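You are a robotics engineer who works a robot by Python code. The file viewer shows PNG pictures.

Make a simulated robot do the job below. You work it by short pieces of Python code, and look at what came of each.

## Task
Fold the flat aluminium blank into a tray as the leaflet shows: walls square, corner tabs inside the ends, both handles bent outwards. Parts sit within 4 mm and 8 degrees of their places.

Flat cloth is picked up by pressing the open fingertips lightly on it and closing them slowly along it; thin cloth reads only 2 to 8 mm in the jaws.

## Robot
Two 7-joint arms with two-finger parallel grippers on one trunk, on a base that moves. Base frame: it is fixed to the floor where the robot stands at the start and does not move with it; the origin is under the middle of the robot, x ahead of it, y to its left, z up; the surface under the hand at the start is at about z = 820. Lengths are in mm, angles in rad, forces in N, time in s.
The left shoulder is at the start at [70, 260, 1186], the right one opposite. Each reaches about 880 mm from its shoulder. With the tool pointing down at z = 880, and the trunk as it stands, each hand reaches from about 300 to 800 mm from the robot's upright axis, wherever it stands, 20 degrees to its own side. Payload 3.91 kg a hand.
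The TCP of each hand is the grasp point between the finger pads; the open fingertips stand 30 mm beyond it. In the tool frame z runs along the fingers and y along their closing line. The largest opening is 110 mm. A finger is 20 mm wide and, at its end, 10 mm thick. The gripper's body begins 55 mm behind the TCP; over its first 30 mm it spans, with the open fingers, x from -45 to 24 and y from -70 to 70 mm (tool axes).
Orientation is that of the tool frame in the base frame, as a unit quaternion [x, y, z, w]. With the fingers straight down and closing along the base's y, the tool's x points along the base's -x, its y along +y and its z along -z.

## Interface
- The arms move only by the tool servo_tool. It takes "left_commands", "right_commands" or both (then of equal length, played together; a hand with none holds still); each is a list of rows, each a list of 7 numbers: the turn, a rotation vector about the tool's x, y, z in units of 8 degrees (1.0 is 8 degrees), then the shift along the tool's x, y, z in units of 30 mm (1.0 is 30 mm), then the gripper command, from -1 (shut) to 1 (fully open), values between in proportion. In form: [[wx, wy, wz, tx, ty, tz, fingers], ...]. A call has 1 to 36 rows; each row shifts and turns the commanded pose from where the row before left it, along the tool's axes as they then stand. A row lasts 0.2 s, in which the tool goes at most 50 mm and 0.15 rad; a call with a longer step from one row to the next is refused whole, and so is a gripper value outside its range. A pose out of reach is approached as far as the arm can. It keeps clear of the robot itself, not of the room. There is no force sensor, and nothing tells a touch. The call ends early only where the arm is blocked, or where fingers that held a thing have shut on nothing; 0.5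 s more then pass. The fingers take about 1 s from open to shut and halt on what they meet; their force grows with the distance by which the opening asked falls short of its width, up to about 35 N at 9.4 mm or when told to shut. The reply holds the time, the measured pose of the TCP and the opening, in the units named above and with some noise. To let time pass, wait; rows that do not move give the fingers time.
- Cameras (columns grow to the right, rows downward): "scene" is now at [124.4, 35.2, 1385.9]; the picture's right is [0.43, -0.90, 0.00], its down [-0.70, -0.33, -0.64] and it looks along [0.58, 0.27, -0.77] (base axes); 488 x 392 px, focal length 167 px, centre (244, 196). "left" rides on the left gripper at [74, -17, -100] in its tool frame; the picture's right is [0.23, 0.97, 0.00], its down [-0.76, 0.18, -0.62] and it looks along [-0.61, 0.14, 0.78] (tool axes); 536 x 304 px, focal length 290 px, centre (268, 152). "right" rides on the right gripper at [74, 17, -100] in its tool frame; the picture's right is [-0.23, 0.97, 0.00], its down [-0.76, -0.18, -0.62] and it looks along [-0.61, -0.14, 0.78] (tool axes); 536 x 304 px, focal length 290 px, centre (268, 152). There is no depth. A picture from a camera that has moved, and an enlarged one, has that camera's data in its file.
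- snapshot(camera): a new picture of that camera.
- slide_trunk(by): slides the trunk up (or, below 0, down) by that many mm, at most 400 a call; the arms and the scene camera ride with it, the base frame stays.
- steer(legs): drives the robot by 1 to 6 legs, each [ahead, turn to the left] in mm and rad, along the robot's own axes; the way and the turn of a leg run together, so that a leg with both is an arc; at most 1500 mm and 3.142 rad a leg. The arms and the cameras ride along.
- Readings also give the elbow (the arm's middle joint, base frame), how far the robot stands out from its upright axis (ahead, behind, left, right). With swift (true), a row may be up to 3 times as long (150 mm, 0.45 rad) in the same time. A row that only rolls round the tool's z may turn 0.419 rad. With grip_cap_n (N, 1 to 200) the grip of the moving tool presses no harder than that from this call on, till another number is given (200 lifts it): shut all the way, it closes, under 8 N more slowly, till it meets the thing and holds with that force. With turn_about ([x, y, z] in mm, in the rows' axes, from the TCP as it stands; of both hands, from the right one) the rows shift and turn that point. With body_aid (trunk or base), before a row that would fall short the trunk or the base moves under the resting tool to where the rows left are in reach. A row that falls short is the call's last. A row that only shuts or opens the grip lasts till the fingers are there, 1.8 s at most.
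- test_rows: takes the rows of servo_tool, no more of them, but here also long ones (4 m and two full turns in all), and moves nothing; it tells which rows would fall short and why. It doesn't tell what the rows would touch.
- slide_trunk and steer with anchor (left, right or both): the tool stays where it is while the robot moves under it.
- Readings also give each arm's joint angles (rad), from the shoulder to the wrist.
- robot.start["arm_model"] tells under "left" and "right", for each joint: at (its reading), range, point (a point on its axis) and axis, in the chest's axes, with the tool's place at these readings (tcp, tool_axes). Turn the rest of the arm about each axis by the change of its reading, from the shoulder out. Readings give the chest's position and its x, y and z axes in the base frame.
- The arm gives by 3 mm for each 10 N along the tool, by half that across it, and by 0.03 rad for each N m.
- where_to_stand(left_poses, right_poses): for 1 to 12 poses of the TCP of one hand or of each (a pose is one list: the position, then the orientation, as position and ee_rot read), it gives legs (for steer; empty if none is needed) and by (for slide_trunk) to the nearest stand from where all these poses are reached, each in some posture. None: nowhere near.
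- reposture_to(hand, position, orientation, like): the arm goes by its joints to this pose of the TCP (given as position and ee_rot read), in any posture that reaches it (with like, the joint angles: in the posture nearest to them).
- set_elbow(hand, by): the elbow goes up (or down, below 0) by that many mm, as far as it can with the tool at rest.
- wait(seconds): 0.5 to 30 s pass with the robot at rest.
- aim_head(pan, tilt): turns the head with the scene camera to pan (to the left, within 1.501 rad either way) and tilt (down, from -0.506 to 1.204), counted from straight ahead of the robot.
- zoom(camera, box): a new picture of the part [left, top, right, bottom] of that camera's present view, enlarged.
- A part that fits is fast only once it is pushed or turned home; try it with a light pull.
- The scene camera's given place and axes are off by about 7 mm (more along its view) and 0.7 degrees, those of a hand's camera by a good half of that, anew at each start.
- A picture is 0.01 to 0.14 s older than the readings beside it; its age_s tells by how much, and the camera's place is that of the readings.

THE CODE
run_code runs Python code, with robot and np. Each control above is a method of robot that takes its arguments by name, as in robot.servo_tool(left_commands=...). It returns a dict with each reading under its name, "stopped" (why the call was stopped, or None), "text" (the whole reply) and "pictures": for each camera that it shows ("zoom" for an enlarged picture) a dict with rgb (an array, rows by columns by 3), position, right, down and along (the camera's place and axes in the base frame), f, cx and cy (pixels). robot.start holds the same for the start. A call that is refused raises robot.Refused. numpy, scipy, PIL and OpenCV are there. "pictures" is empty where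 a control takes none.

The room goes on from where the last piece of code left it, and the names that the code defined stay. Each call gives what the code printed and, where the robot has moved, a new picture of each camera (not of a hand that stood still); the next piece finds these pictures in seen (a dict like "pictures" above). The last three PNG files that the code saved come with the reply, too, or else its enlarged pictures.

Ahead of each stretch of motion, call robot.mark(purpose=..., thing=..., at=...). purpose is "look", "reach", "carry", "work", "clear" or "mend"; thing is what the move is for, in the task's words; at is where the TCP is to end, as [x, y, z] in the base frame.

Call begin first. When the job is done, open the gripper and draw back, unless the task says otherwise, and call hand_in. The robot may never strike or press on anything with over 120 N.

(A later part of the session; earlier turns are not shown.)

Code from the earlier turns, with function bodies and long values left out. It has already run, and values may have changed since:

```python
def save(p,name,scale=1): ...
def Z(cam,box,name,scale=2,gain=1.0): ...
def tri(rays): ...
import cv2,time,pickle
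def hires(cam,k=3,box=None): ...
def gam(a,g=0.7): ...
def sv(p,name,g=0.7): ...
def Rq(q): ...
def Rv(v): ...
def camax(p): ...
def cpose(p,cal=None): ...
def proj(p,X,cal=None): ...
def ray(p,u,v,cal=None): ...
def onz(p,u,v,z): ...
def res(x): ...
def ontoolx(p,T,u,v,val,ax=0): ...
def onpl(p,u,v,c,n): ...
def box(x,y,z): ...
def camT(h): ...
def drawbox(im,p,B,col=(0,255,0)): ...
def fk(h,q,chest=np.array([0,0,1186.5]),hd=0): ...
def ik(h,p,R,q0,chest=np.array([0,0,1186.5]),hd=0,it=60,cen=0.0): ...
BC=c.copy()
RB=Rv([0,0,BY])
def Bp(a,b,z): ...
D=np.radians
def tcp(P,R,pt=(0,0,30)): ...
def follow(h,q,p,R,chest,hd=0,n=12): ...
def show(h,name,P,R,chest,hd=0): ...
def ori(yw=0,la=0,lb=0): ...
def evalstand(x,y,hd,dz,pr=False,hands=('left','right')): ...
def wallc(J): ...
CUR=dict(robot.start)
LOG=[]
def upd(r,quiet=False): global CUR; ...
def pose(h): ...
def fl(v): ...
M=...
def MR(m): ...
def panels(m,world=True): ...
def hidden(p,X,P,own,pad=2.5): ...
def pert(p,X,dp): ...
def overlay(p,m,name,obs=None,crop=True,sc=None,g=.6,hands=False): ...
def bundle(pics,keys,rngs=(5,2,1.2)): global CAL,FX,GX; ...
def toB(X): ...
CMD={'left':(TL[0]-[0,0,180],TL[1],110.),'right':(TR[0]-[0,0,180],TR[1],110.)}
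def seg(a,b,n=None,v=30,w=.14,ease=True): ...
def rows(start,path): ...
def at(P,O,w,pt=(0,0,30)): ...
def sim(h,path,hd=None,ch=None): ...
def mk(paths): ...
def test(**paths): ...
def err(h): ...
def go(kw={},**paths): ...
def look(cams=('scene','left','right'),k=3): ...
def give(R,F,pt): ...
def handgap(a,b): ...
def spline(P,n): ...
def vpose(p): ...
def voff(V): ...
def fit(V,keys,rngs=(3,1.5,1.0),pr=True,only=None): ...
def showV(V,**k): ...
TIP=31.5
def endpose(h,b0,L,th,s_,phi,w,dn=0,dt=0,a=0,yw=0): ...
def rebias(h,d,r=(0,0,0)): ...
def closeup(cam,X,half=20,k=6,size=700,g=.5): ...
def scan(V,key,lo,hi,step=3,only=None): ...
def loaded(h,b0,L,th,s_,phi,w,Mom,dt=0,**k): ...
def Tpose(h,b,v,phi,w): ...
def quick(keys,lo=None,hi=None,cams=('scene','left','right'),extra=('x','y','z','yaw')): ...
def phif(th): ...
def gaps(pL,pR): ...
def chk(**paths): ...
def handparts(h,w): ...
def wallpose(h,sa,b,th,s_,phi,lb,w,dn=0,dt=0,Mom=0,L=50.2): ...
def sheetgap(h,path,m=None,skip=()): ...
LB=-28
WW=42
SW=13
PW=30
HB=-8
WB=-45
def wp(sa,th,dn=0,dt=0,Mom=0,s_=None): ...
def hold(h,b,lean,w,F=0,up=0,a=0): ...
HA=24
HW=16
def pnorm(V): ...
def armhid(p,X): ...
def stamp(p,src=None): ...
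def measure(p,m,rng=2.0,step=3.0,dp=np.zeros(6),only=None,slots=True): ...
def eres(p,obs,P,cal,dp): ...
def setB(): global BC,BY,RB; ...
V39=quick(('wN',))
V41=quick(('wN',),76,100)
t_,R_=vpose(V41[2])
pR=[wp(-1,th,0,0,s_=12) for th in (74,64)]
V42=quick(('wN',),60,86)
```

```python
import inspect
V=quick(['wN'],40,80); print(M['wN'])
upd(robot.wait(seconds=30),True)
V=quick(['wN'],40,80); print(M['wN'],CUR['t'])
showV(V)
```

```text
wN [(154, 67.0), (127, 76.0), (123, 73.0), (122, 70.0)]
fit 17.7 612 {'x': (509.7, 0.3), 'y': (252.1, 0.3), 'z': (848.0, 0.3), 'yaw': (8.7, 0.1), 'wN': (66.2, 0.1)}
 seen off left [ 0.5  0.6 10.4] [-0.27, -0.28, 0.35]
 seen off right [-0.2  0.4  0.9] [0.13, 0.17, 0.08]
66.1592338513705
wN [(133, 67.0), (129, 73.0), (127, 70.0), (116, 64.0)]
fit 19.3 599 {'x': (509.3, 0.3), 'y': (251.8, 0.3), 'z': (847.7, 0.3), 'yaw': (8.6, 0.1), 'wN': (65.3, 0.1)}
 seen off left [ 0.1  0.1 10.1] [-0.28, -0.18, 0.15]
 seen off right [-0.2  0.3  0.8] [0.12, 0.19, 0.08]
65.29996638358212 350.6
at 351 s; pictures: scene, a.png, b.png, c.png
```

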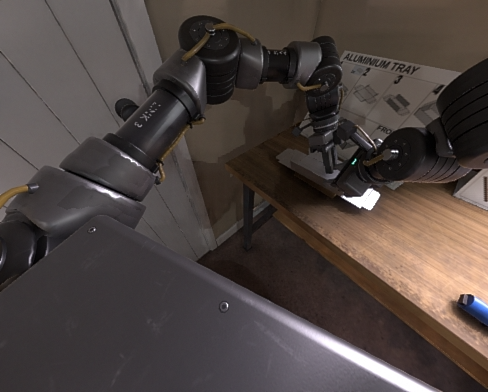

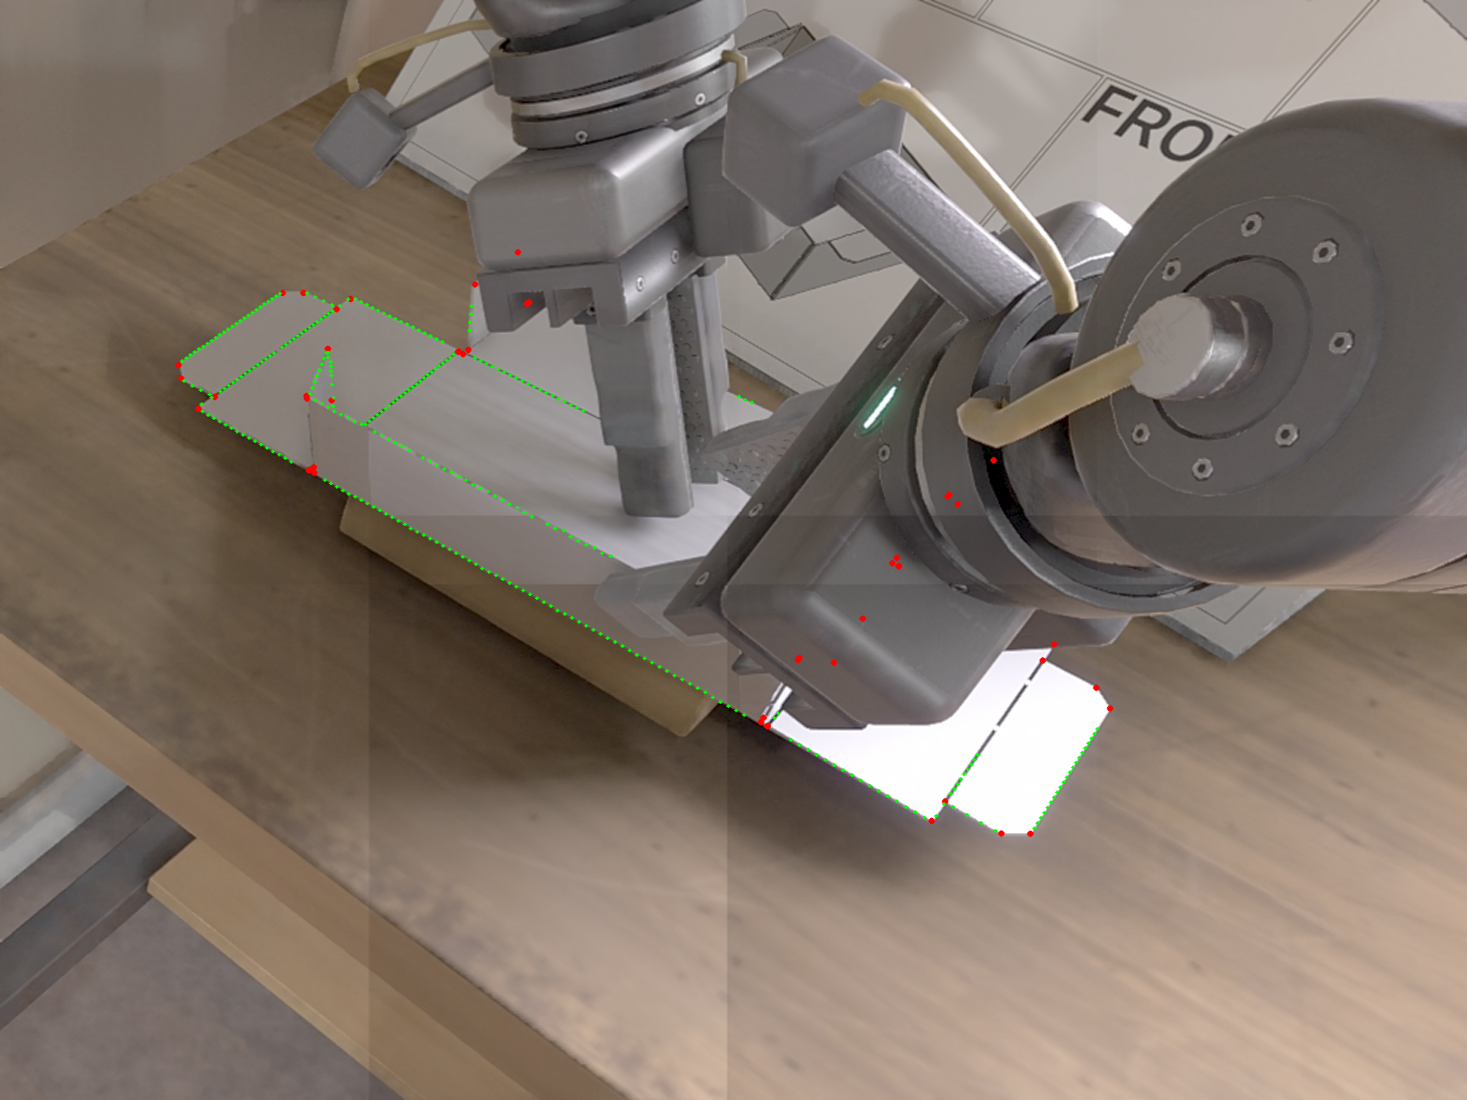

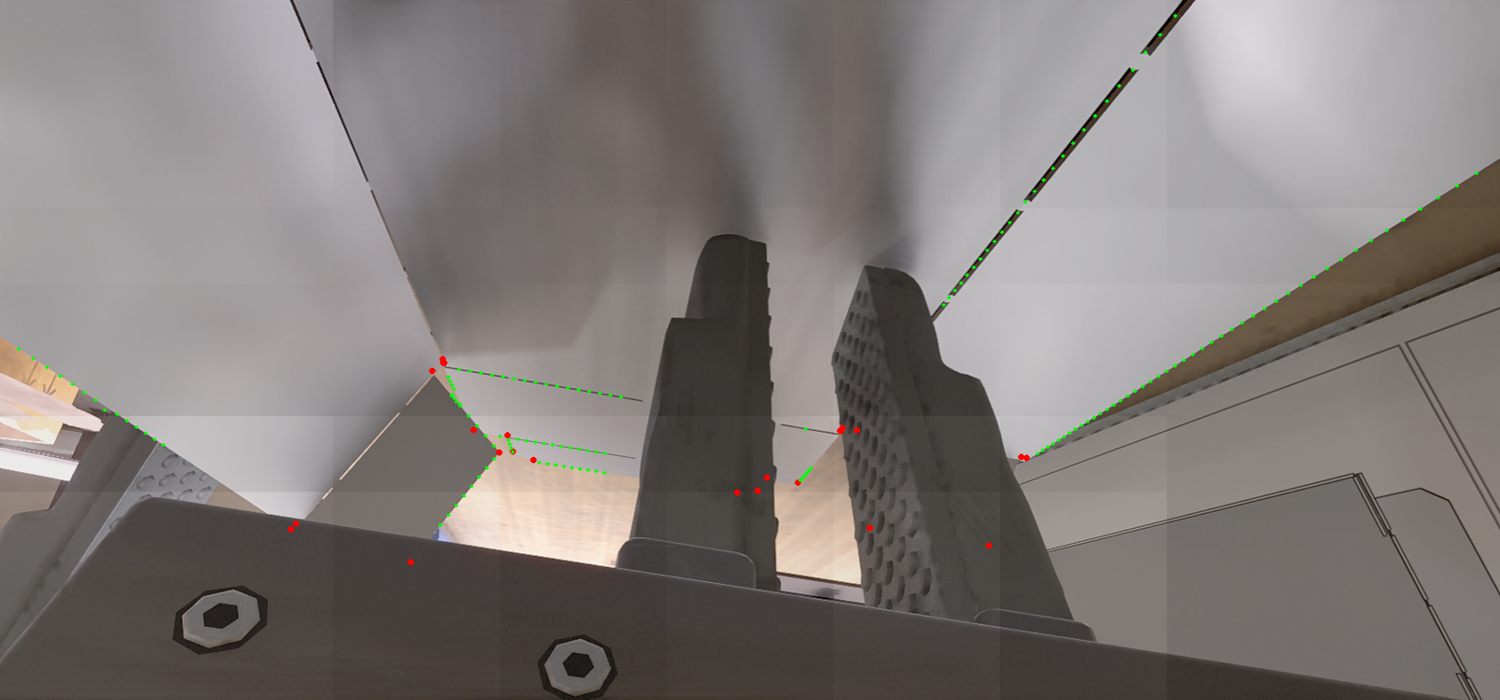

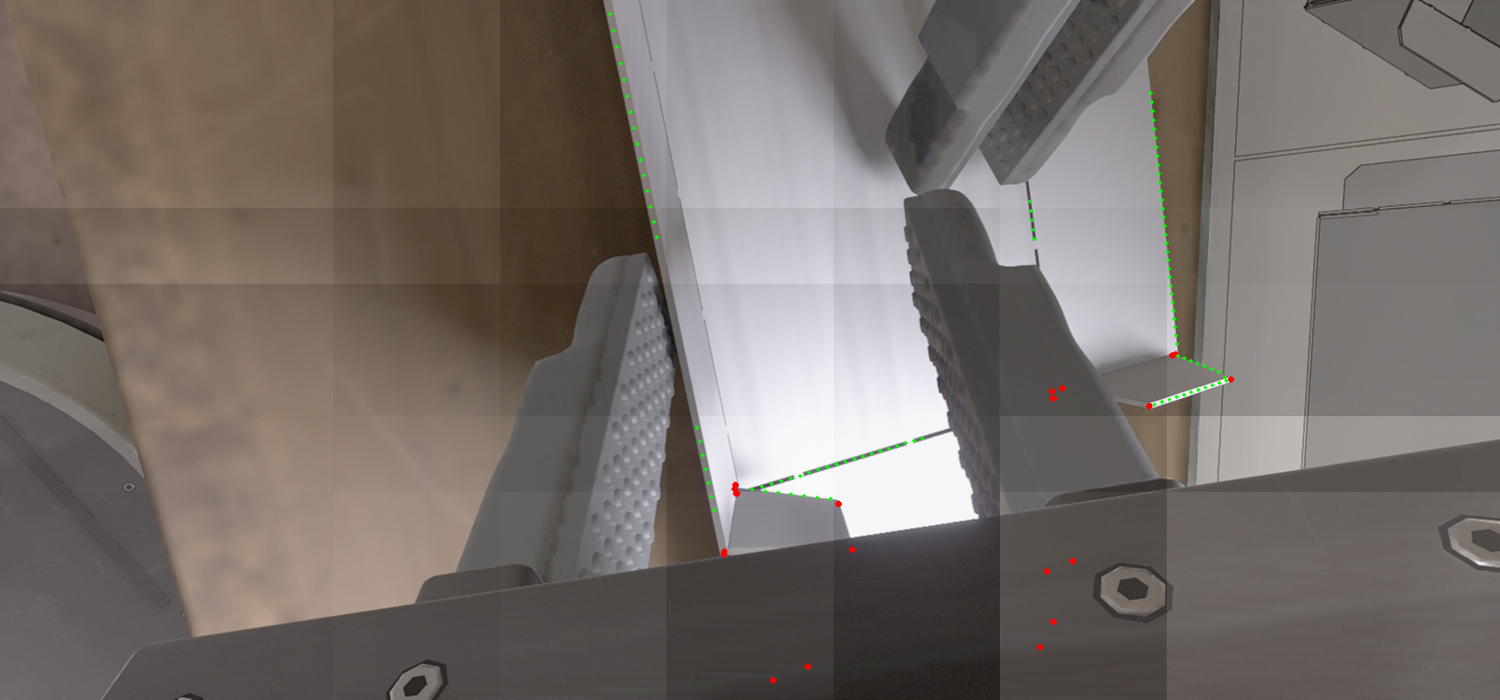

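```python
th=D(M['wN']); X=Bp(-(50+50*np.cos(th)),WB-3,50*np.sin(th))
a=closeup('right',X,25); b=closeup('left',X,25); c=closeup('scene',X,30)
from PIL import Image
Image.fromarray(np.hstack([a,b,c])).save('a.png')
print(err('right'),err('left'))
print(sheetgap('right',[pose('right')+(CUR['right_gripper_width'],)]))
print([(l['t']) for l in LOG])
print(WB,SW,PW,LB,WW,HB,HW,HA)
```

```text
(array([ 1.2, -0.2, -0.8]), array([0. , 0. , 0.1])) (array([-0.3,  0.2, 11.2]), array([ 0. , -0.2,  0.2]))
['1 tipm/wN']
[2.9, 6.4, 11.3, 13.8, 15.8, 17.8, 19.8, 20.5, 21.8, 23.1, 24.2, 25.8, 28.0, 30.1, 30.9, 31.7, 32.9, 37.6, 38.5, 42.8, 44.9, 45.7, 47.4, 49.3, 51.7, 53.6, 54.7, 58.6, 60.3, 61.9, 62.6, 63.4, 64.2, 65.8, 69.8, 79.8, 99.8, 101.3, 103.6, 105.3, 105.8, 135.8, 165.8, 167.3, 168.7, 198.7, 228.7, 258.7, 288.7, 318.7, 319.6, 320.4, 350.6]
-45 13 30 -28 42 -8 16 24
at 351 s; pictures: none, as the robot has not moved
```

View /tmp/a.png

```text
The path /tmp/a.png does not exist. Please provide a valid path.
```

```python
import os; print(os.getcwd())
cv2.imwrite('gap.png',np.hstack([a,b,c])[:,:,::-1])
```

```text
/workdir/runs/start0
at 351 s; pictures: none, as the robot has not moved
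```

```python
Image.fromarray(np.hstack([a,b])).save('a.png'); Image.fromarray(c).save('b.png')
```

```text
at 351 s; pictures: a.png, b.png
```

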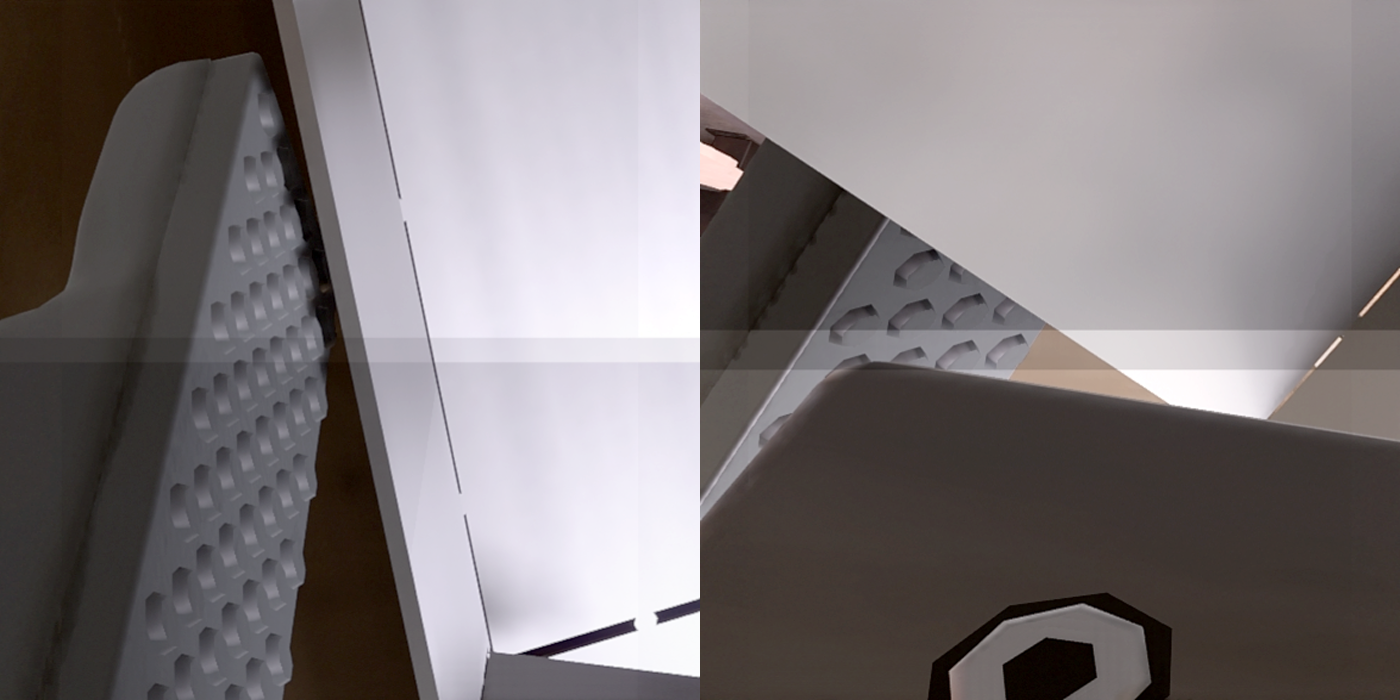

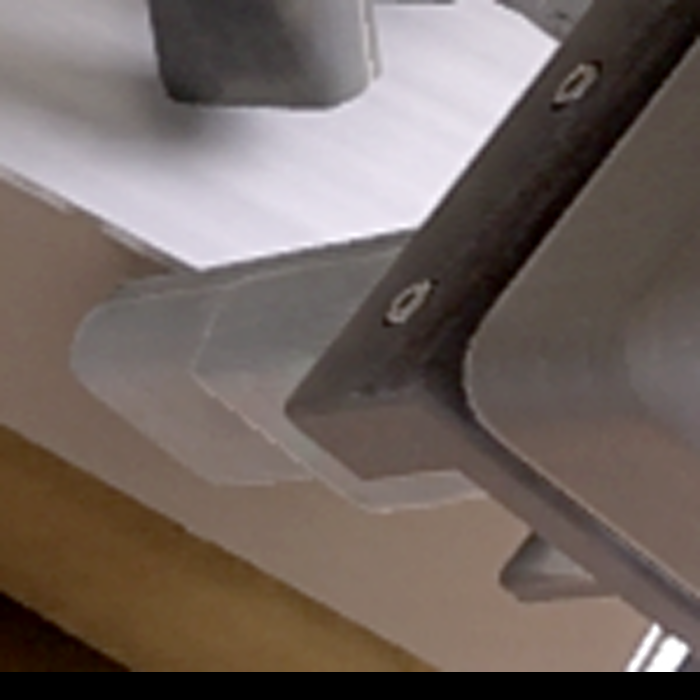

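```python
def wpar(h,sa,th,b,s_,lb,w,off,phi=None):
    """fingers astride a long wall: lower corner of the outer pad at height s_ along the wall, 'off' from its mid-plane (inwards +)"""
    e=np.array([np.cos(D(th)),np.sin(D(th))]); tg=np.array([-e[1],e[0]]); T=s_*e+off*tg
    phi=90-th if phi is None else phi
    return at((sa*(50+T[0]),b,T[1]-.6),(-90,sa*phi,lb),w,np.array([-10 if lb<0 else 10,sa*w/2,TIP]))
print(BC,M['x'],M['y'],M['z'],M['yaw'],np.degrees(np.arctan2(RB[1,0],RB[0,0])))
P1=wpar('right',-1,65,-68,28,LB,14,-2); P2=wpar('right',-1,65,-93.5,28,LB,14,-1.5)
path=seg(CMD['right'],P1,4,ease=False)+seg(P1,P2,4,ease=False)
chk(right=path); print(sheetgap('right',path))
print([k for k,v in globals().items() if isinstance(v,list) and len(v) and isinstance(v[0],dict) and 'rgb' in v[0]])
```

```text
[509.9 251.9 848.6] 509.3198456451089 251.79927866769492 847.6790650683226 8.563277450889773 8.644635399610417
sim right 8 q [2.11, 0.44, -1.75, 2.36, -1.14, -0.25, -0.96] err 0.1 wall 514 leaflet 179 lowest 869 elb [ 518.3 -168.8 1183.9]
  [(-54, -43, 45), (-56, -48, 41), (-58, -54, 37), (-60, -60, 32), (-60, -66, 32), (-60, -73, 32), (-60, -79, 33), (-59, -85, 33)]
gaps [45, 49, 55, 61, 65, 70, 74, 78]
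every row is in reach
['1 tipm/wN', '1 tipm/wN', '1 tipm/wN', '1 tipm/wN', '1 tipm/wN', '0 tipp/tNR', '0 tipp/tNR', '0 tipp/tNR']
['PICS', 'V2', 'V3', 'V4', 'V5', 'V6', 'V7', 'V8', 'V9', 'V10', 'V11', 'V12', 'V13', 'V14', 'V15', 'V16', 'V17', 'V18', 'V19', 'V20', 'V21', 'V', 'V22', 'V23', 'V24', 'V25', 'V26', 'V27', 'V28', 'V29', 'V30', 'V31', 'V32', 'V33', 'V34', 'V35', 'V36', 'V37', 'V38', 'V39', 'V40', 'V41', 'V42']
at 351 s; pictures: scene
```

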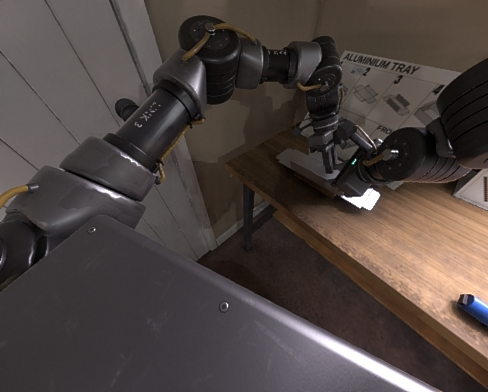

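```python
def thumb(p,W=480):
    a=gam(p['rgb'],.55); s=W/a.shape[1]; a=cv2.resize(a,None,fx=s,fy=s,interpolation=cv2.INTER_AREA); o=np.zeros((300,W,3),np.uint8); o[:min(300,a.shape[0]),:a.shape[1]]=a[:300,:W]; return o
for i in range(14,43):
    v=globals()['V%d'%i]; print(i,[(p['cam'],p['rgb'].shape[:2]) for p in v])
print(V42[0].keys())
ims=[]
for i in range(34,43):
    v=globals()['V%d'%i]; t_=thumb(v[0]); cv2.putText(t_,str(i),(10,30),0,1,(255,255,0),2); ims.append(t_)
Image.fromarray(np.vstack([np.hstack(ims[k:k+3]) for k in (0,3,6)])).save('a.png')
```

```text
14 [('scene', (744, 990)), ('left', (750, 1608)), ('right', (750, 1608))]
15 [('scene', (744, 990)), ('left', (750, 1608)), ('right', (750, 1608))]
16 [('scene', (744, 990)), ('left', (750, 1608)), ('right', (750, 1608))]
17 [('scene', (744, 990)), ('left', (750, 1608)), ('right', (750, 1608))]
18 [('scene', (744, 996)), ('left', (750, 1608)), ('right', (750, 1608))]
19 [('scene', (744, 996)), ('left', (750, 1608)), ('right', (750, 1608))]
20 [('scene', (744, 990)), ('left', (750, 1608)), ('right', (750, 1608))]
21 [('scene', (744, 990)), ('left', (750, 1608)), ('right', (750, 1608))]
22 [('scene', (744, 990)), ('left', (750, 1608)), ('right', (750, 1608))]
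23 [('scene', (738, 990)), ('left', (750, 1608)), ('right', (750, 1608))]
24 [('scene', (750, 990)), ('left', (750, 1608)), ('right', (750, 1608))]
25 [('scene', (744, 990)), ('left', (750, 1608)), ('right', (750, 1608))]
26 [('scene', (744, 990)), ('left', (750, 1608)), ('right', (750, 1608))]
27 [('scene', (744, 990)), ('left', (750, 1608)), ('right', (750, 1608))]
28 [('scene', (744, 996)), ('left', (750, 1608)), ('right', (750, 1608))]
29 [('scene', (744, 996)), ('left', (750, 1608)), ('right', (750, 1608))]
30 [('scene', (744, 996)), ('left', (750, 1608)), ('right', (750, 1608))]
31 [('scene', (744, 996)), ('left', (750, 1608)), ('right', (750, 1608))]
32 [('scene', (744, 990)), ('left', (750, 1608)), ('right', (750, 1608))]
33 [('scene', (744, 990)), ('left', (750, 1608)), ('right', (750, 1608))]
34 [('scene', (750, 990)), ('left', (750, 1608)), ('right', (750, 1608))]
35 [('scene', (738, 990)), ('left', (750, 1608)), ('right', (750, 1608))]
36 [('scene', (744, 990)), ('left', (750, 1608)), ('right', (750, 1608))]
37 [('scene', (738, 984)), ('left', (750, 1608)), ('right', (750, 1608))]
38 [('scene', (738, 984)), ('left', (750, 1608)), ('right', (750, 1608))]
39 [('scene', (738, 984)), ('left', (750, 1608)), ('right', (750, 1608))]
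40 [('scene', (738, 984)), ('left', (750, 1608)), ('right', (750, 1608))]
41 [('scene', (738, 984)), ('left', (750, 1608)), ('right', (750, 1608))]
42 [('scene', (738, 984)), ('left', (750, 1608)), ('right', (750, 1608))]
dict_keys(['position', 'right', 'down', 'along', 'f', 'cx', 'cy', 'age_s', 'rgb', 'cam', 'k', 'hands', 'arms', 'dp', 'g', 'A', 'obs'])
at 351 s; pictures: a.png
```

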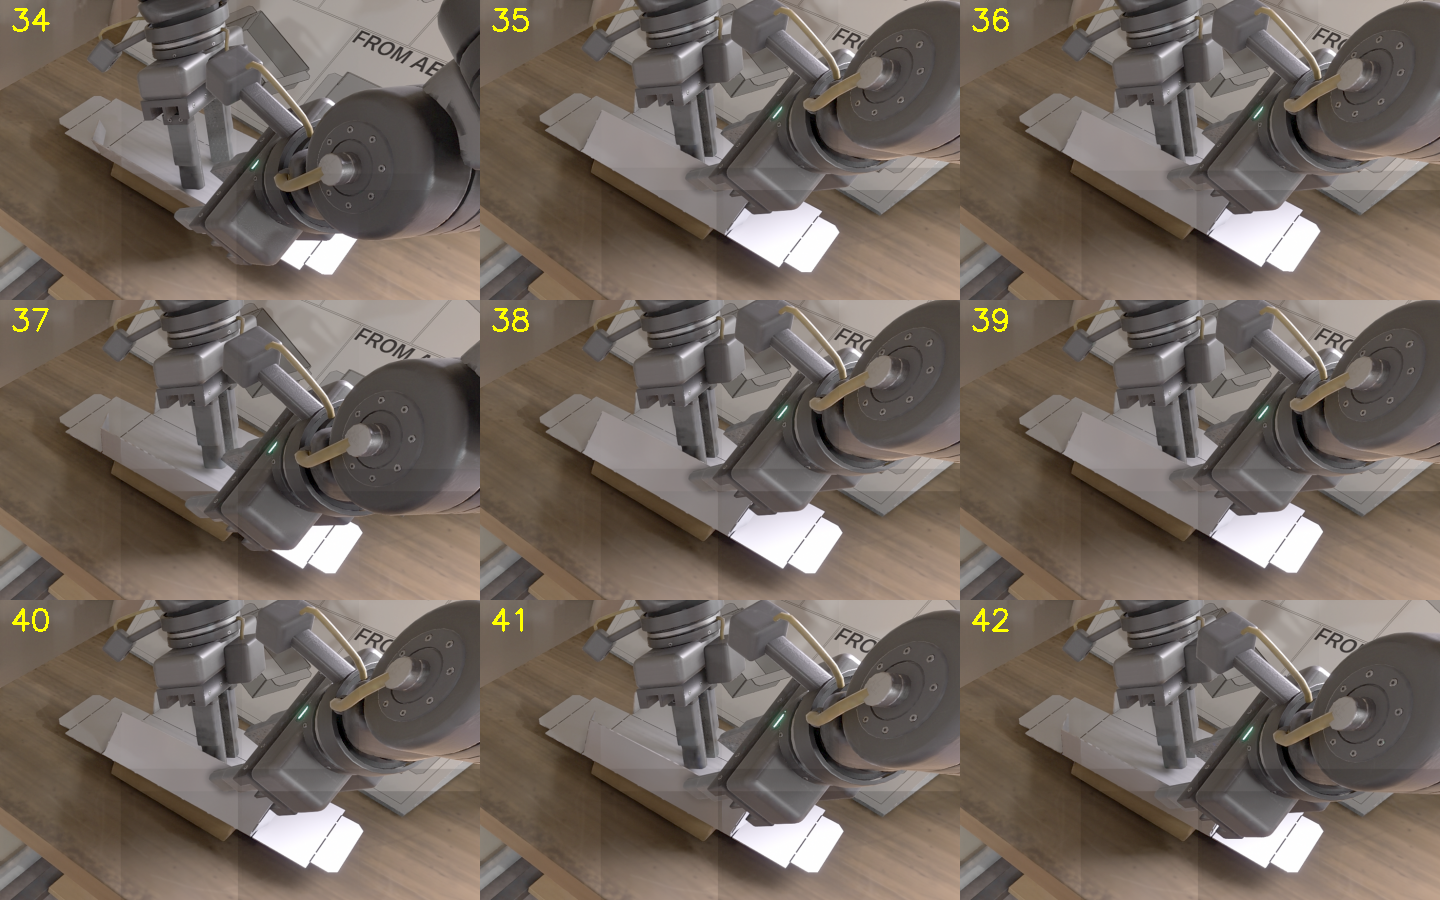

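```python
Msave=dict(M)
for i,w0 in ((36,91),(38,112),(39,112),(40,111)):
    M.update(Msave); M['wN']=w0; v=globals()['V%d'%i]
    fit(v,['x','y','z','yaw','wN'],rngs=(3,1.5),pr=False); scan(v,'eR',-25,10); fit(v,['x','y','z','yaw','wN','eR','eL','tNR'],rngs=(2.5,1.5,1))
    if i==38: showV(v)
M.update(Msave)
```

```text
eR [(28, -1.0), (21, -19.0), (21, -22.0), (19, -4.0)]
fit 14.3 502 {'x': (510.0, 0.3), 'y': (252.5, 0.3), 'z': (847.9, 0.3), 'yaw': (7.7, 0.1), 'wN': (95.5, 0.6), 'eR': (-1.6, 0.2), 'eL': (-0.1, 0.2), 'tNR': (76.2, 0.9)}
 seen off left [ 0.6  0.7 10.3] [-0.18, -0.45, 0.39]
 seen off right [29.3  2.2  0.6] [0.21, 0.25, -1.48]
eR [(25, -1.0), (20, -22.0), (17, -4.0), (16, 2.0)]
fit 16.1 611 {'x': (509.9, 0.3), 'y': (252.3, 0.3), 'z': (848.1, 0.3), 'yaw': (7.7, 0.1), 'wN': (111.1, 0.2), 'eR': (-1.5, 0.2), 'eL': (-0.2, 0.2), 'tNR': (75.8, 0.6)}
 seen off left [ 0.7  0.4 10.4] [-0.15, -0.41, 0.41]
 seen off right [29.3  1.6  1.4] [0.17, 0.57, -0.87]
eR [(26, -1.0), (18, -4.0), (18, -22.0), (16, 2.0)]
fit 18.2 615 {'x': (509.9, 0.3), 'y': (252.0, 0.3), 'z': (848.0, 0.3), 'yaw': (8.4, 0.1), 'wN': (111.3, 0.2), 'eR': (-1.5, 0.2), 'eL': (-0.2, 0.2), 'tNR': (75.7, 0.7)}
 seen off left [ 0.6  0.3 10.4] [-0.18, -0.4, 0.43]
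 seen off right [29.7  1.2  1.2] [0.25, 0.47, -0.92]
eR [(27, -1.0), (18, -4.0), (17, -22.0), (16, 2.0)]
fit 19.1 611 {'x': (509.8, 0.3), 'y': (251.8, 0.3), 'z': (848.0, 0.3), 'yaw': (8.7, 0.1), 'wN': (111.3, 0.2), 'eR': (-1.5, 0.2), 'eL': (-0.2, 0.2), 'tNR': (75.6, 0.7)}
 seen off left [ 0.5  0.3 10.4] [-0.18, -0.39, 0.42]
 seen off right [29.8  1.2  1.1] [0.24, 0.45, -0.93]
at 351 s; pictures: a.png, b.png, c.png
```

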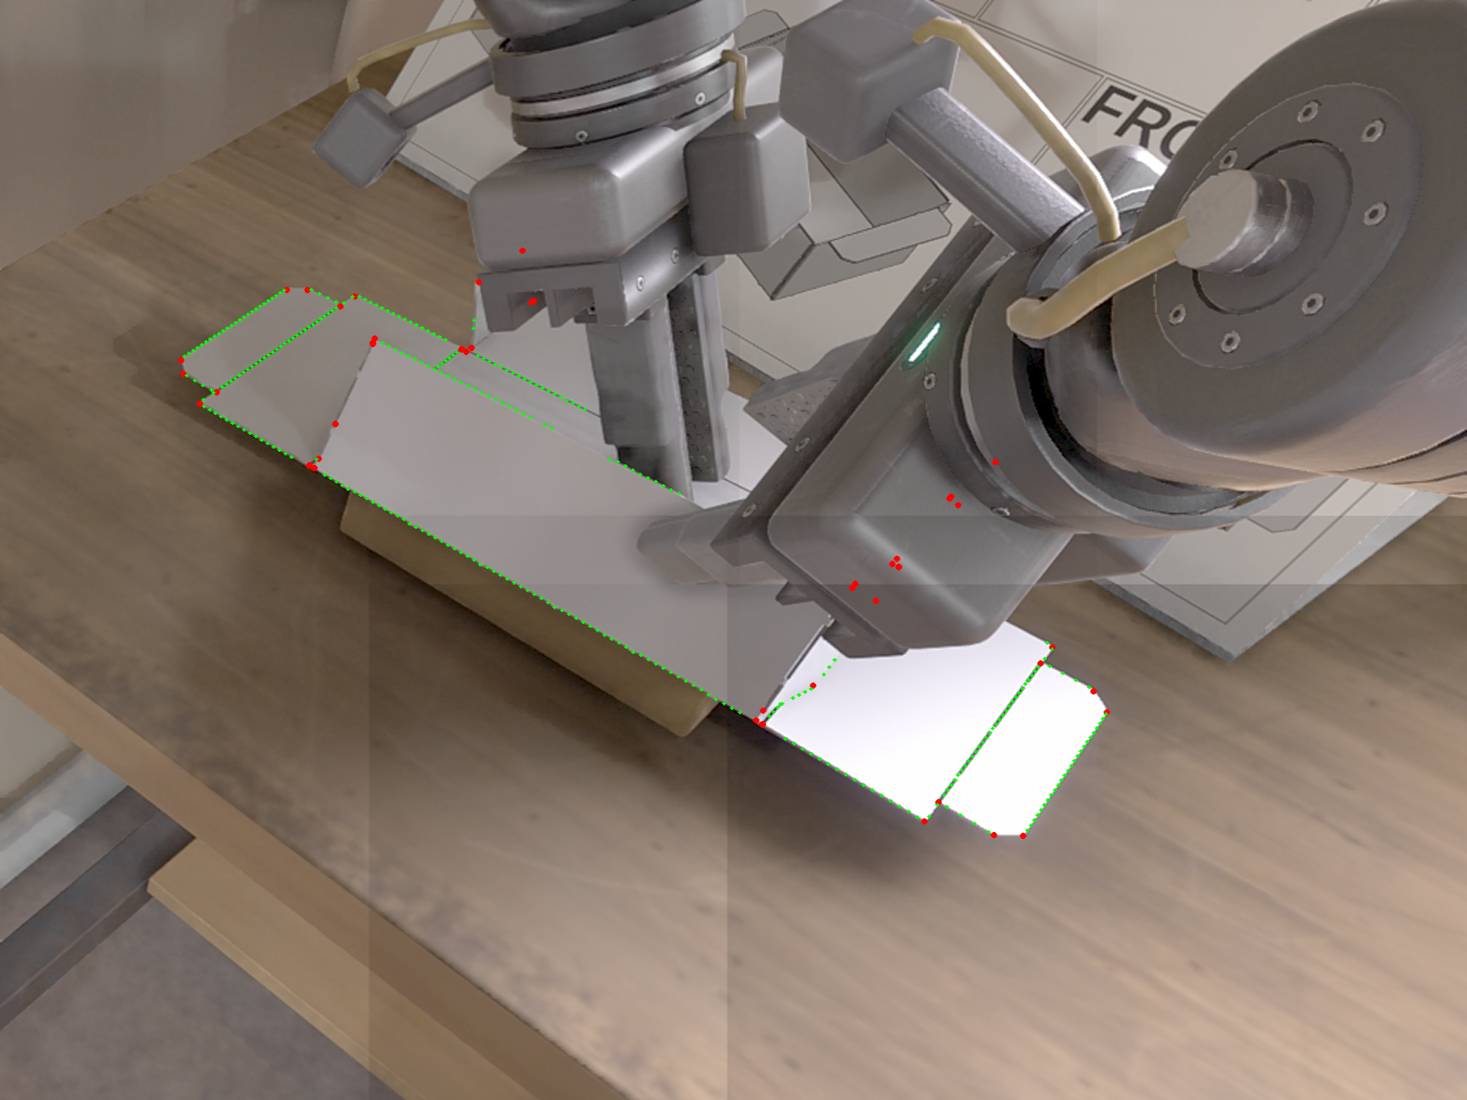

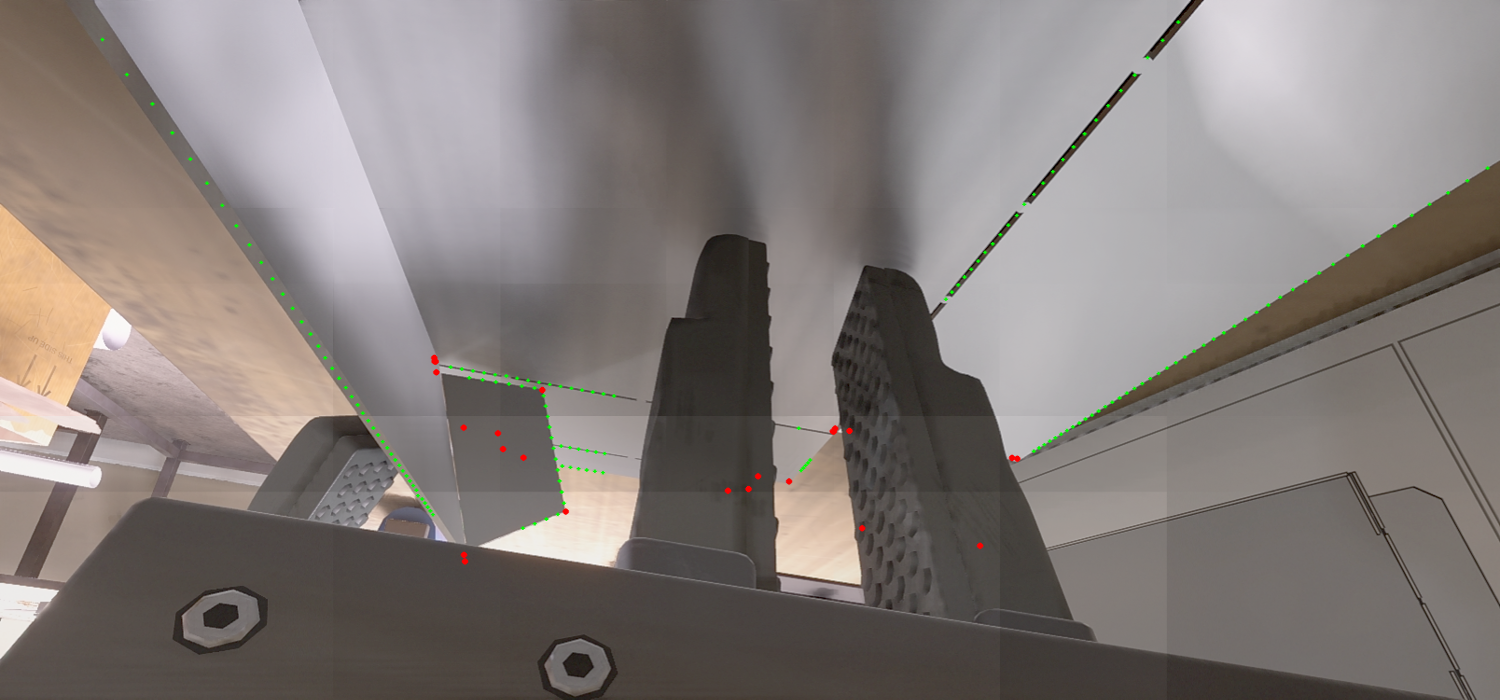

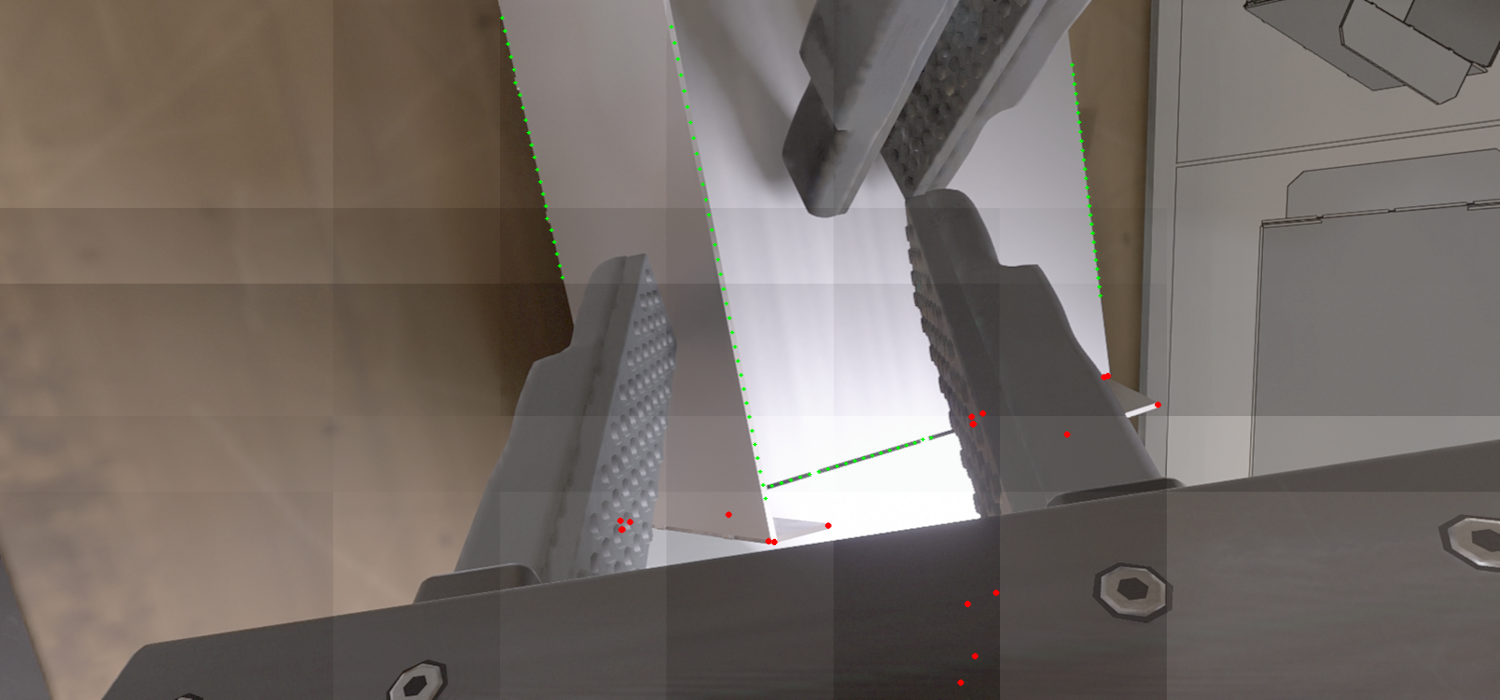

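```python
robot.mark(purpose='work',thing='corner tab of the near long wall',at=fl(P2[0]))
go(right=path)
M['tNR']=35
V43=quick(['tNR','wN'],10,80); showV(V43)
```

```text
left [532.5, 254.0, 881.8] w 15.4 q [1.922, 0.054, -1.929, 1.138, -0.927, 0.82, 0.981] elb [255.8, 426.3, 1122.4]
right [455.1, 143.7, 905.6] w 14.3 q [2.119, 0.447, -1.763, 2.372, -1.131, -0.258, -0.956] elb [520.9, -167.3, 1185.7]
t 352.7 [-1.9, 0.9, 0.494] [-1.7, -1.4, 1005.2] [676.0, 284.0, 331.0, 467.0]
 off left [-0.3  0.2 11.2] [ 0.  -0.2  0.2]
 off right [0.1 0.8 0.4] [ 0.1 -0.2  0. ]
tNR [(19, 31.0), (17, 37.0), (17, 34.0), (13, 40.0)]
wN [(162, 64.0), (147, 67.0), (118, 73.0), (109, 76.0)]
fit 21.7 710 {'x': (509.4, 0.3), 'y': (251.6, 0.3), 'z': (847.6, 0.3), 'yaw': (8.6, 0.1), 'tNR': (34.2, 1.0), 'wN': (64.4, 0.1)}
 seen off left [ 0.1  0.2 10. ] [-0.3, -0.2, 0.11]
 seen off right [-0.5  0.   0.1] [0.26, -0.17, 0.02]
at 353 s; pictures: scene, right, a.png, b.png, c.png
```

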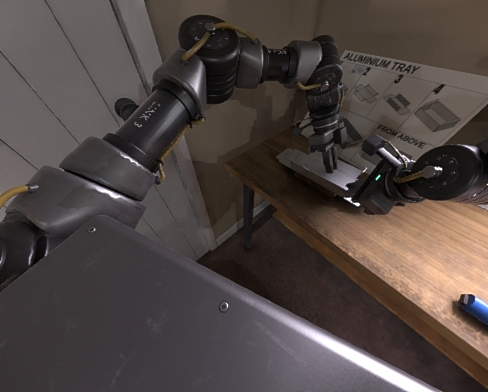

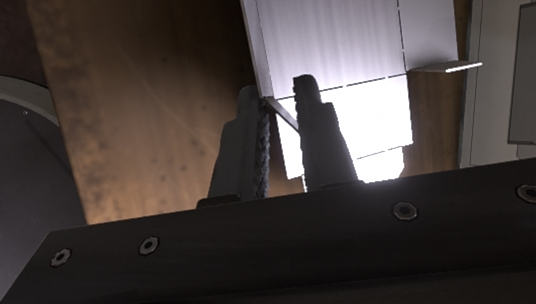

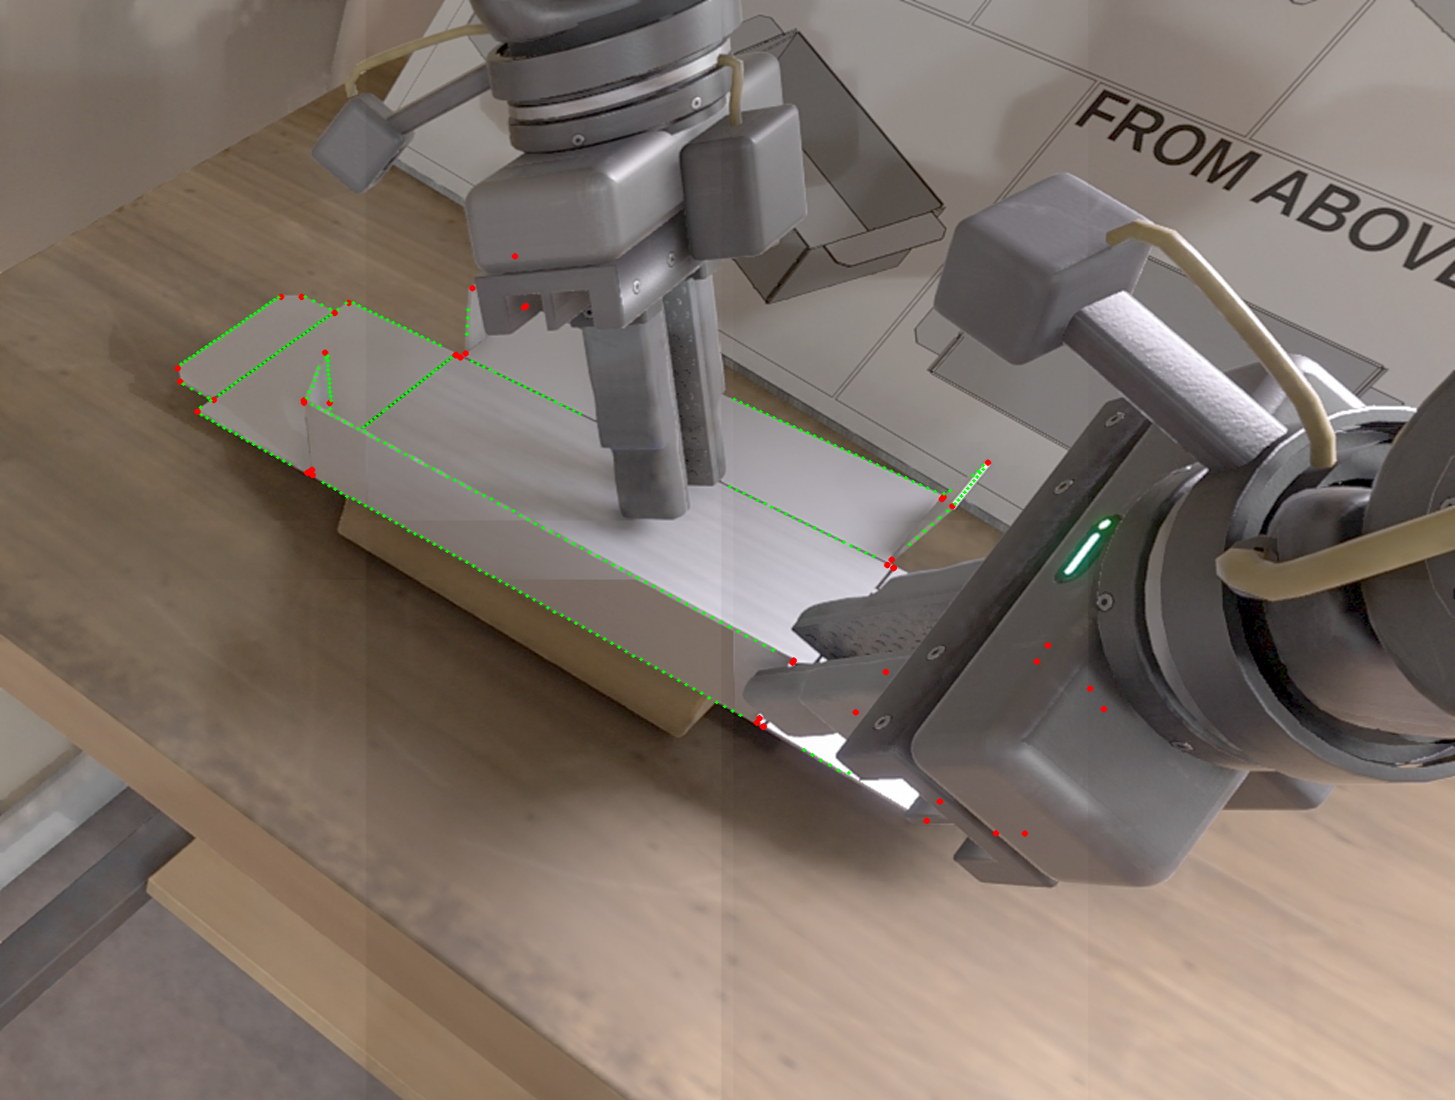

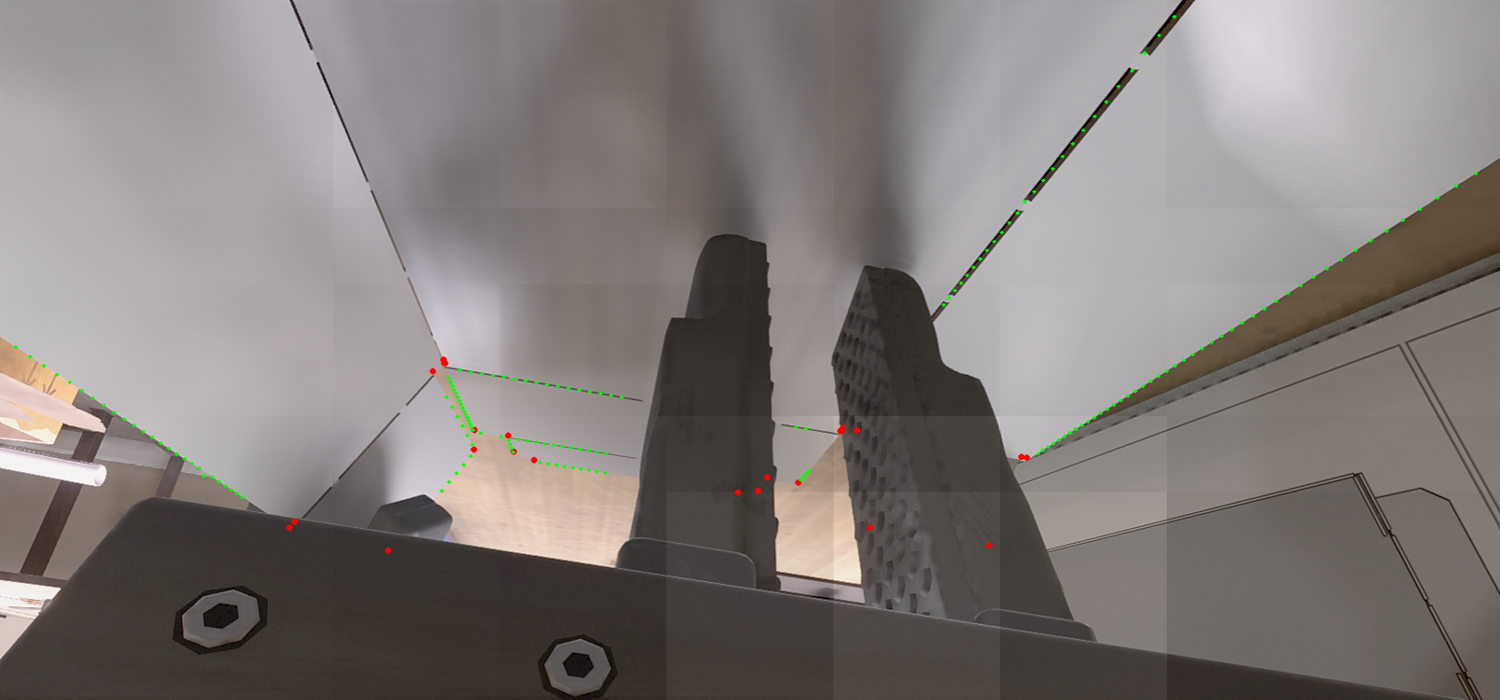

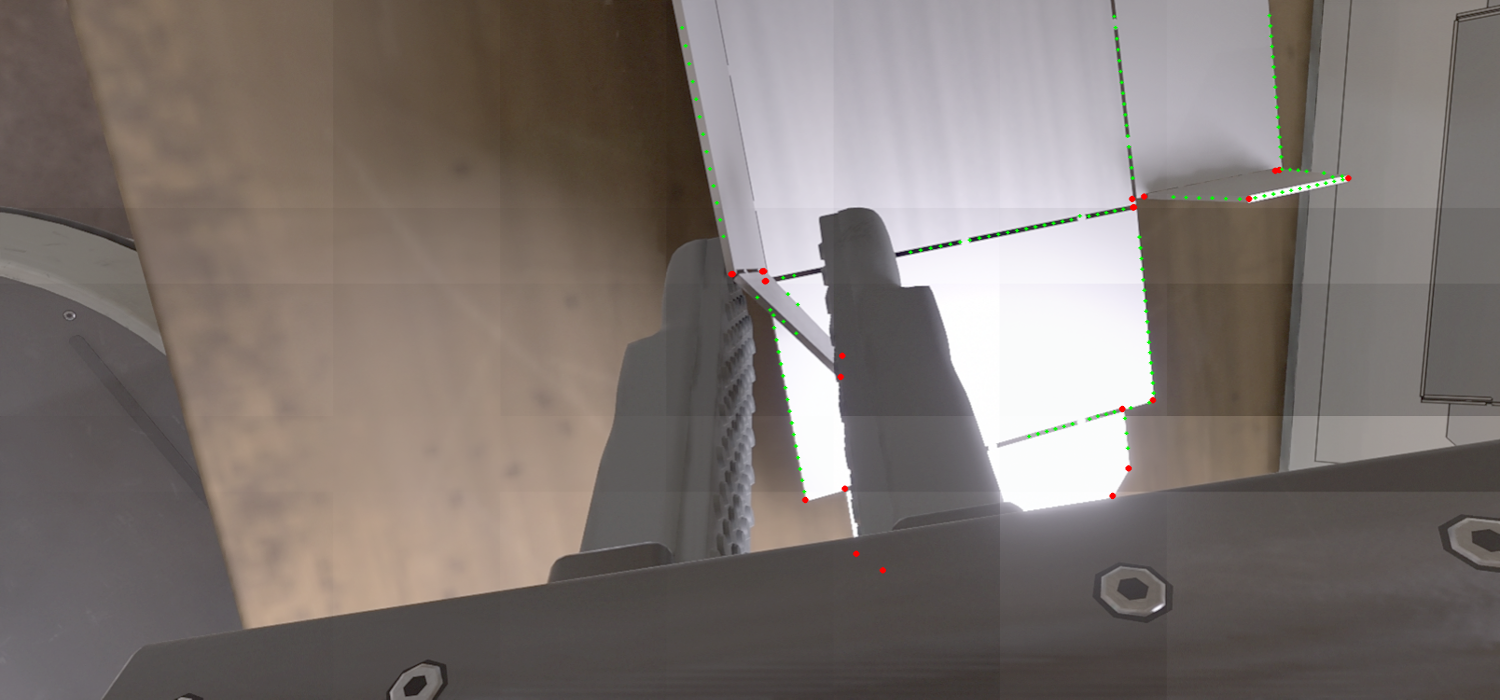

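```python
P3=wpar('right',-1,65,-93.5,28,LB,1,-.5); P3=(P3[0],P3[1],0)
go(right=seg(P2,P3,3,ease=False)+[P3]*8)
M['tNR']=3
V44=quick(['tNR','wN']); 
P4=wpar('right',-1,65,-80,30,LB,26,-2); P5=wp(-1,63,s_=12)
path=seg(P3,P4,4,ease=False)+seg(P4,P5,3,ease=False)
go(right=path)
V45=quick(['tNR'],0,80); fit(V45,['x','y','z','yaw','wN','tNR','tNL'],rngs=(2,1)); showV(V45)
```

```text
left [532.5, 254.0, 881.8] w 15.4 q [1.922, 0.054, -1.93, 1.138, -0.927, 0.82, 0.981] elb [255.8, 426.3, 1122.4]
right [449.4, 143.1, 903.5] w 0.4 q [2.121, 0.436, -1.763, 2.384, -1.136, -0.258, -0.937] elb [517.1, -163.6, 1186.5]
t 355.1 [-1.9, 0.9, 0.494] [-1.7, -1.6, 1005.2] [676.0, 284.0, 331.0, 464.0]
 off left [-0.3  0.2 11.2] [ 0.  -0.2  0.2]
 off right [-0.6  1.   0.6] [-0.2  0.1  0.2]
fit 20.9 698 {'x': (509.4, 0.3), 'y': (251.9, 0.3), 'z': (847.4, 0.3), 'yaw': (8.6, 0.1), 'tNR': (0.1, 0.7), 'wN': (65.3, 0.1)}
 seen off left [0.1 0.3 9.9] [-0.23, -0.22, 0.11]
 seen off right [-0.5 -0.2 -0. ] [-0.12, 0.13, 0.17]
left [532.5, 254.0, 881.8] w 15.4 q [1.92, 0.054, -1.929, 1.138, -0.927, 0.82, 0.981] elb [255.8, 426.3, 1122.4]
right [452.4, 192.4, 920.4] w 42.4 q [2.136, 0.295, -1.752, 2.255, -1.175, -0.291, -0.939] elb [501.4, -113.5, 1196.2]
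t 356.9 [-1.9, 0.9, 0.494] [-1.8, -1.0, 1005.2] [676.0, 284.0, 331.0, 412.0]
 off left [-0.3  0.2 11.2] [-0.3 -0.3  0.2]
 off right [0.3 0.8 0. ] [ 0.1 -0.3  0. ]
tNR [(14, 30.0), (14, 27.0), (14, 24.0), (6, 42.0)]
fit 16.2 608 {'x': (509.3, 0.3), 'y': (251.5, 0.3), 'z': (847.5, 0.3), 'yaw': (8.6, 0.1), 'tNR': (26.1, 0.9)}
 seen off left [0.  0.2 9.9] [-0.35, -0.22, 0.12]
 seen off right [-0.6  1.1  0.9] [0.11, -0.09, 0.04]
fit 15.8 608 {'x': (509.3, 0.3), 'y': (251.5, 0.3), 'z': (847.5, 0.3), 'yaw': (8.6, 0.1), 'wN': (65.3, 0.2), 'tNR': (26.0, 0.9), 'tNL': (68.8, 0.5)}
 seen off left [0.  0.2 9.9] [-0.35, -0.22, 0.12]
 seen off right [-0.5  1.1  0.9] [0.11, -0.09, 0.04]
at 357 s; pictures: scene, right, a.png, b.png, c.png
```

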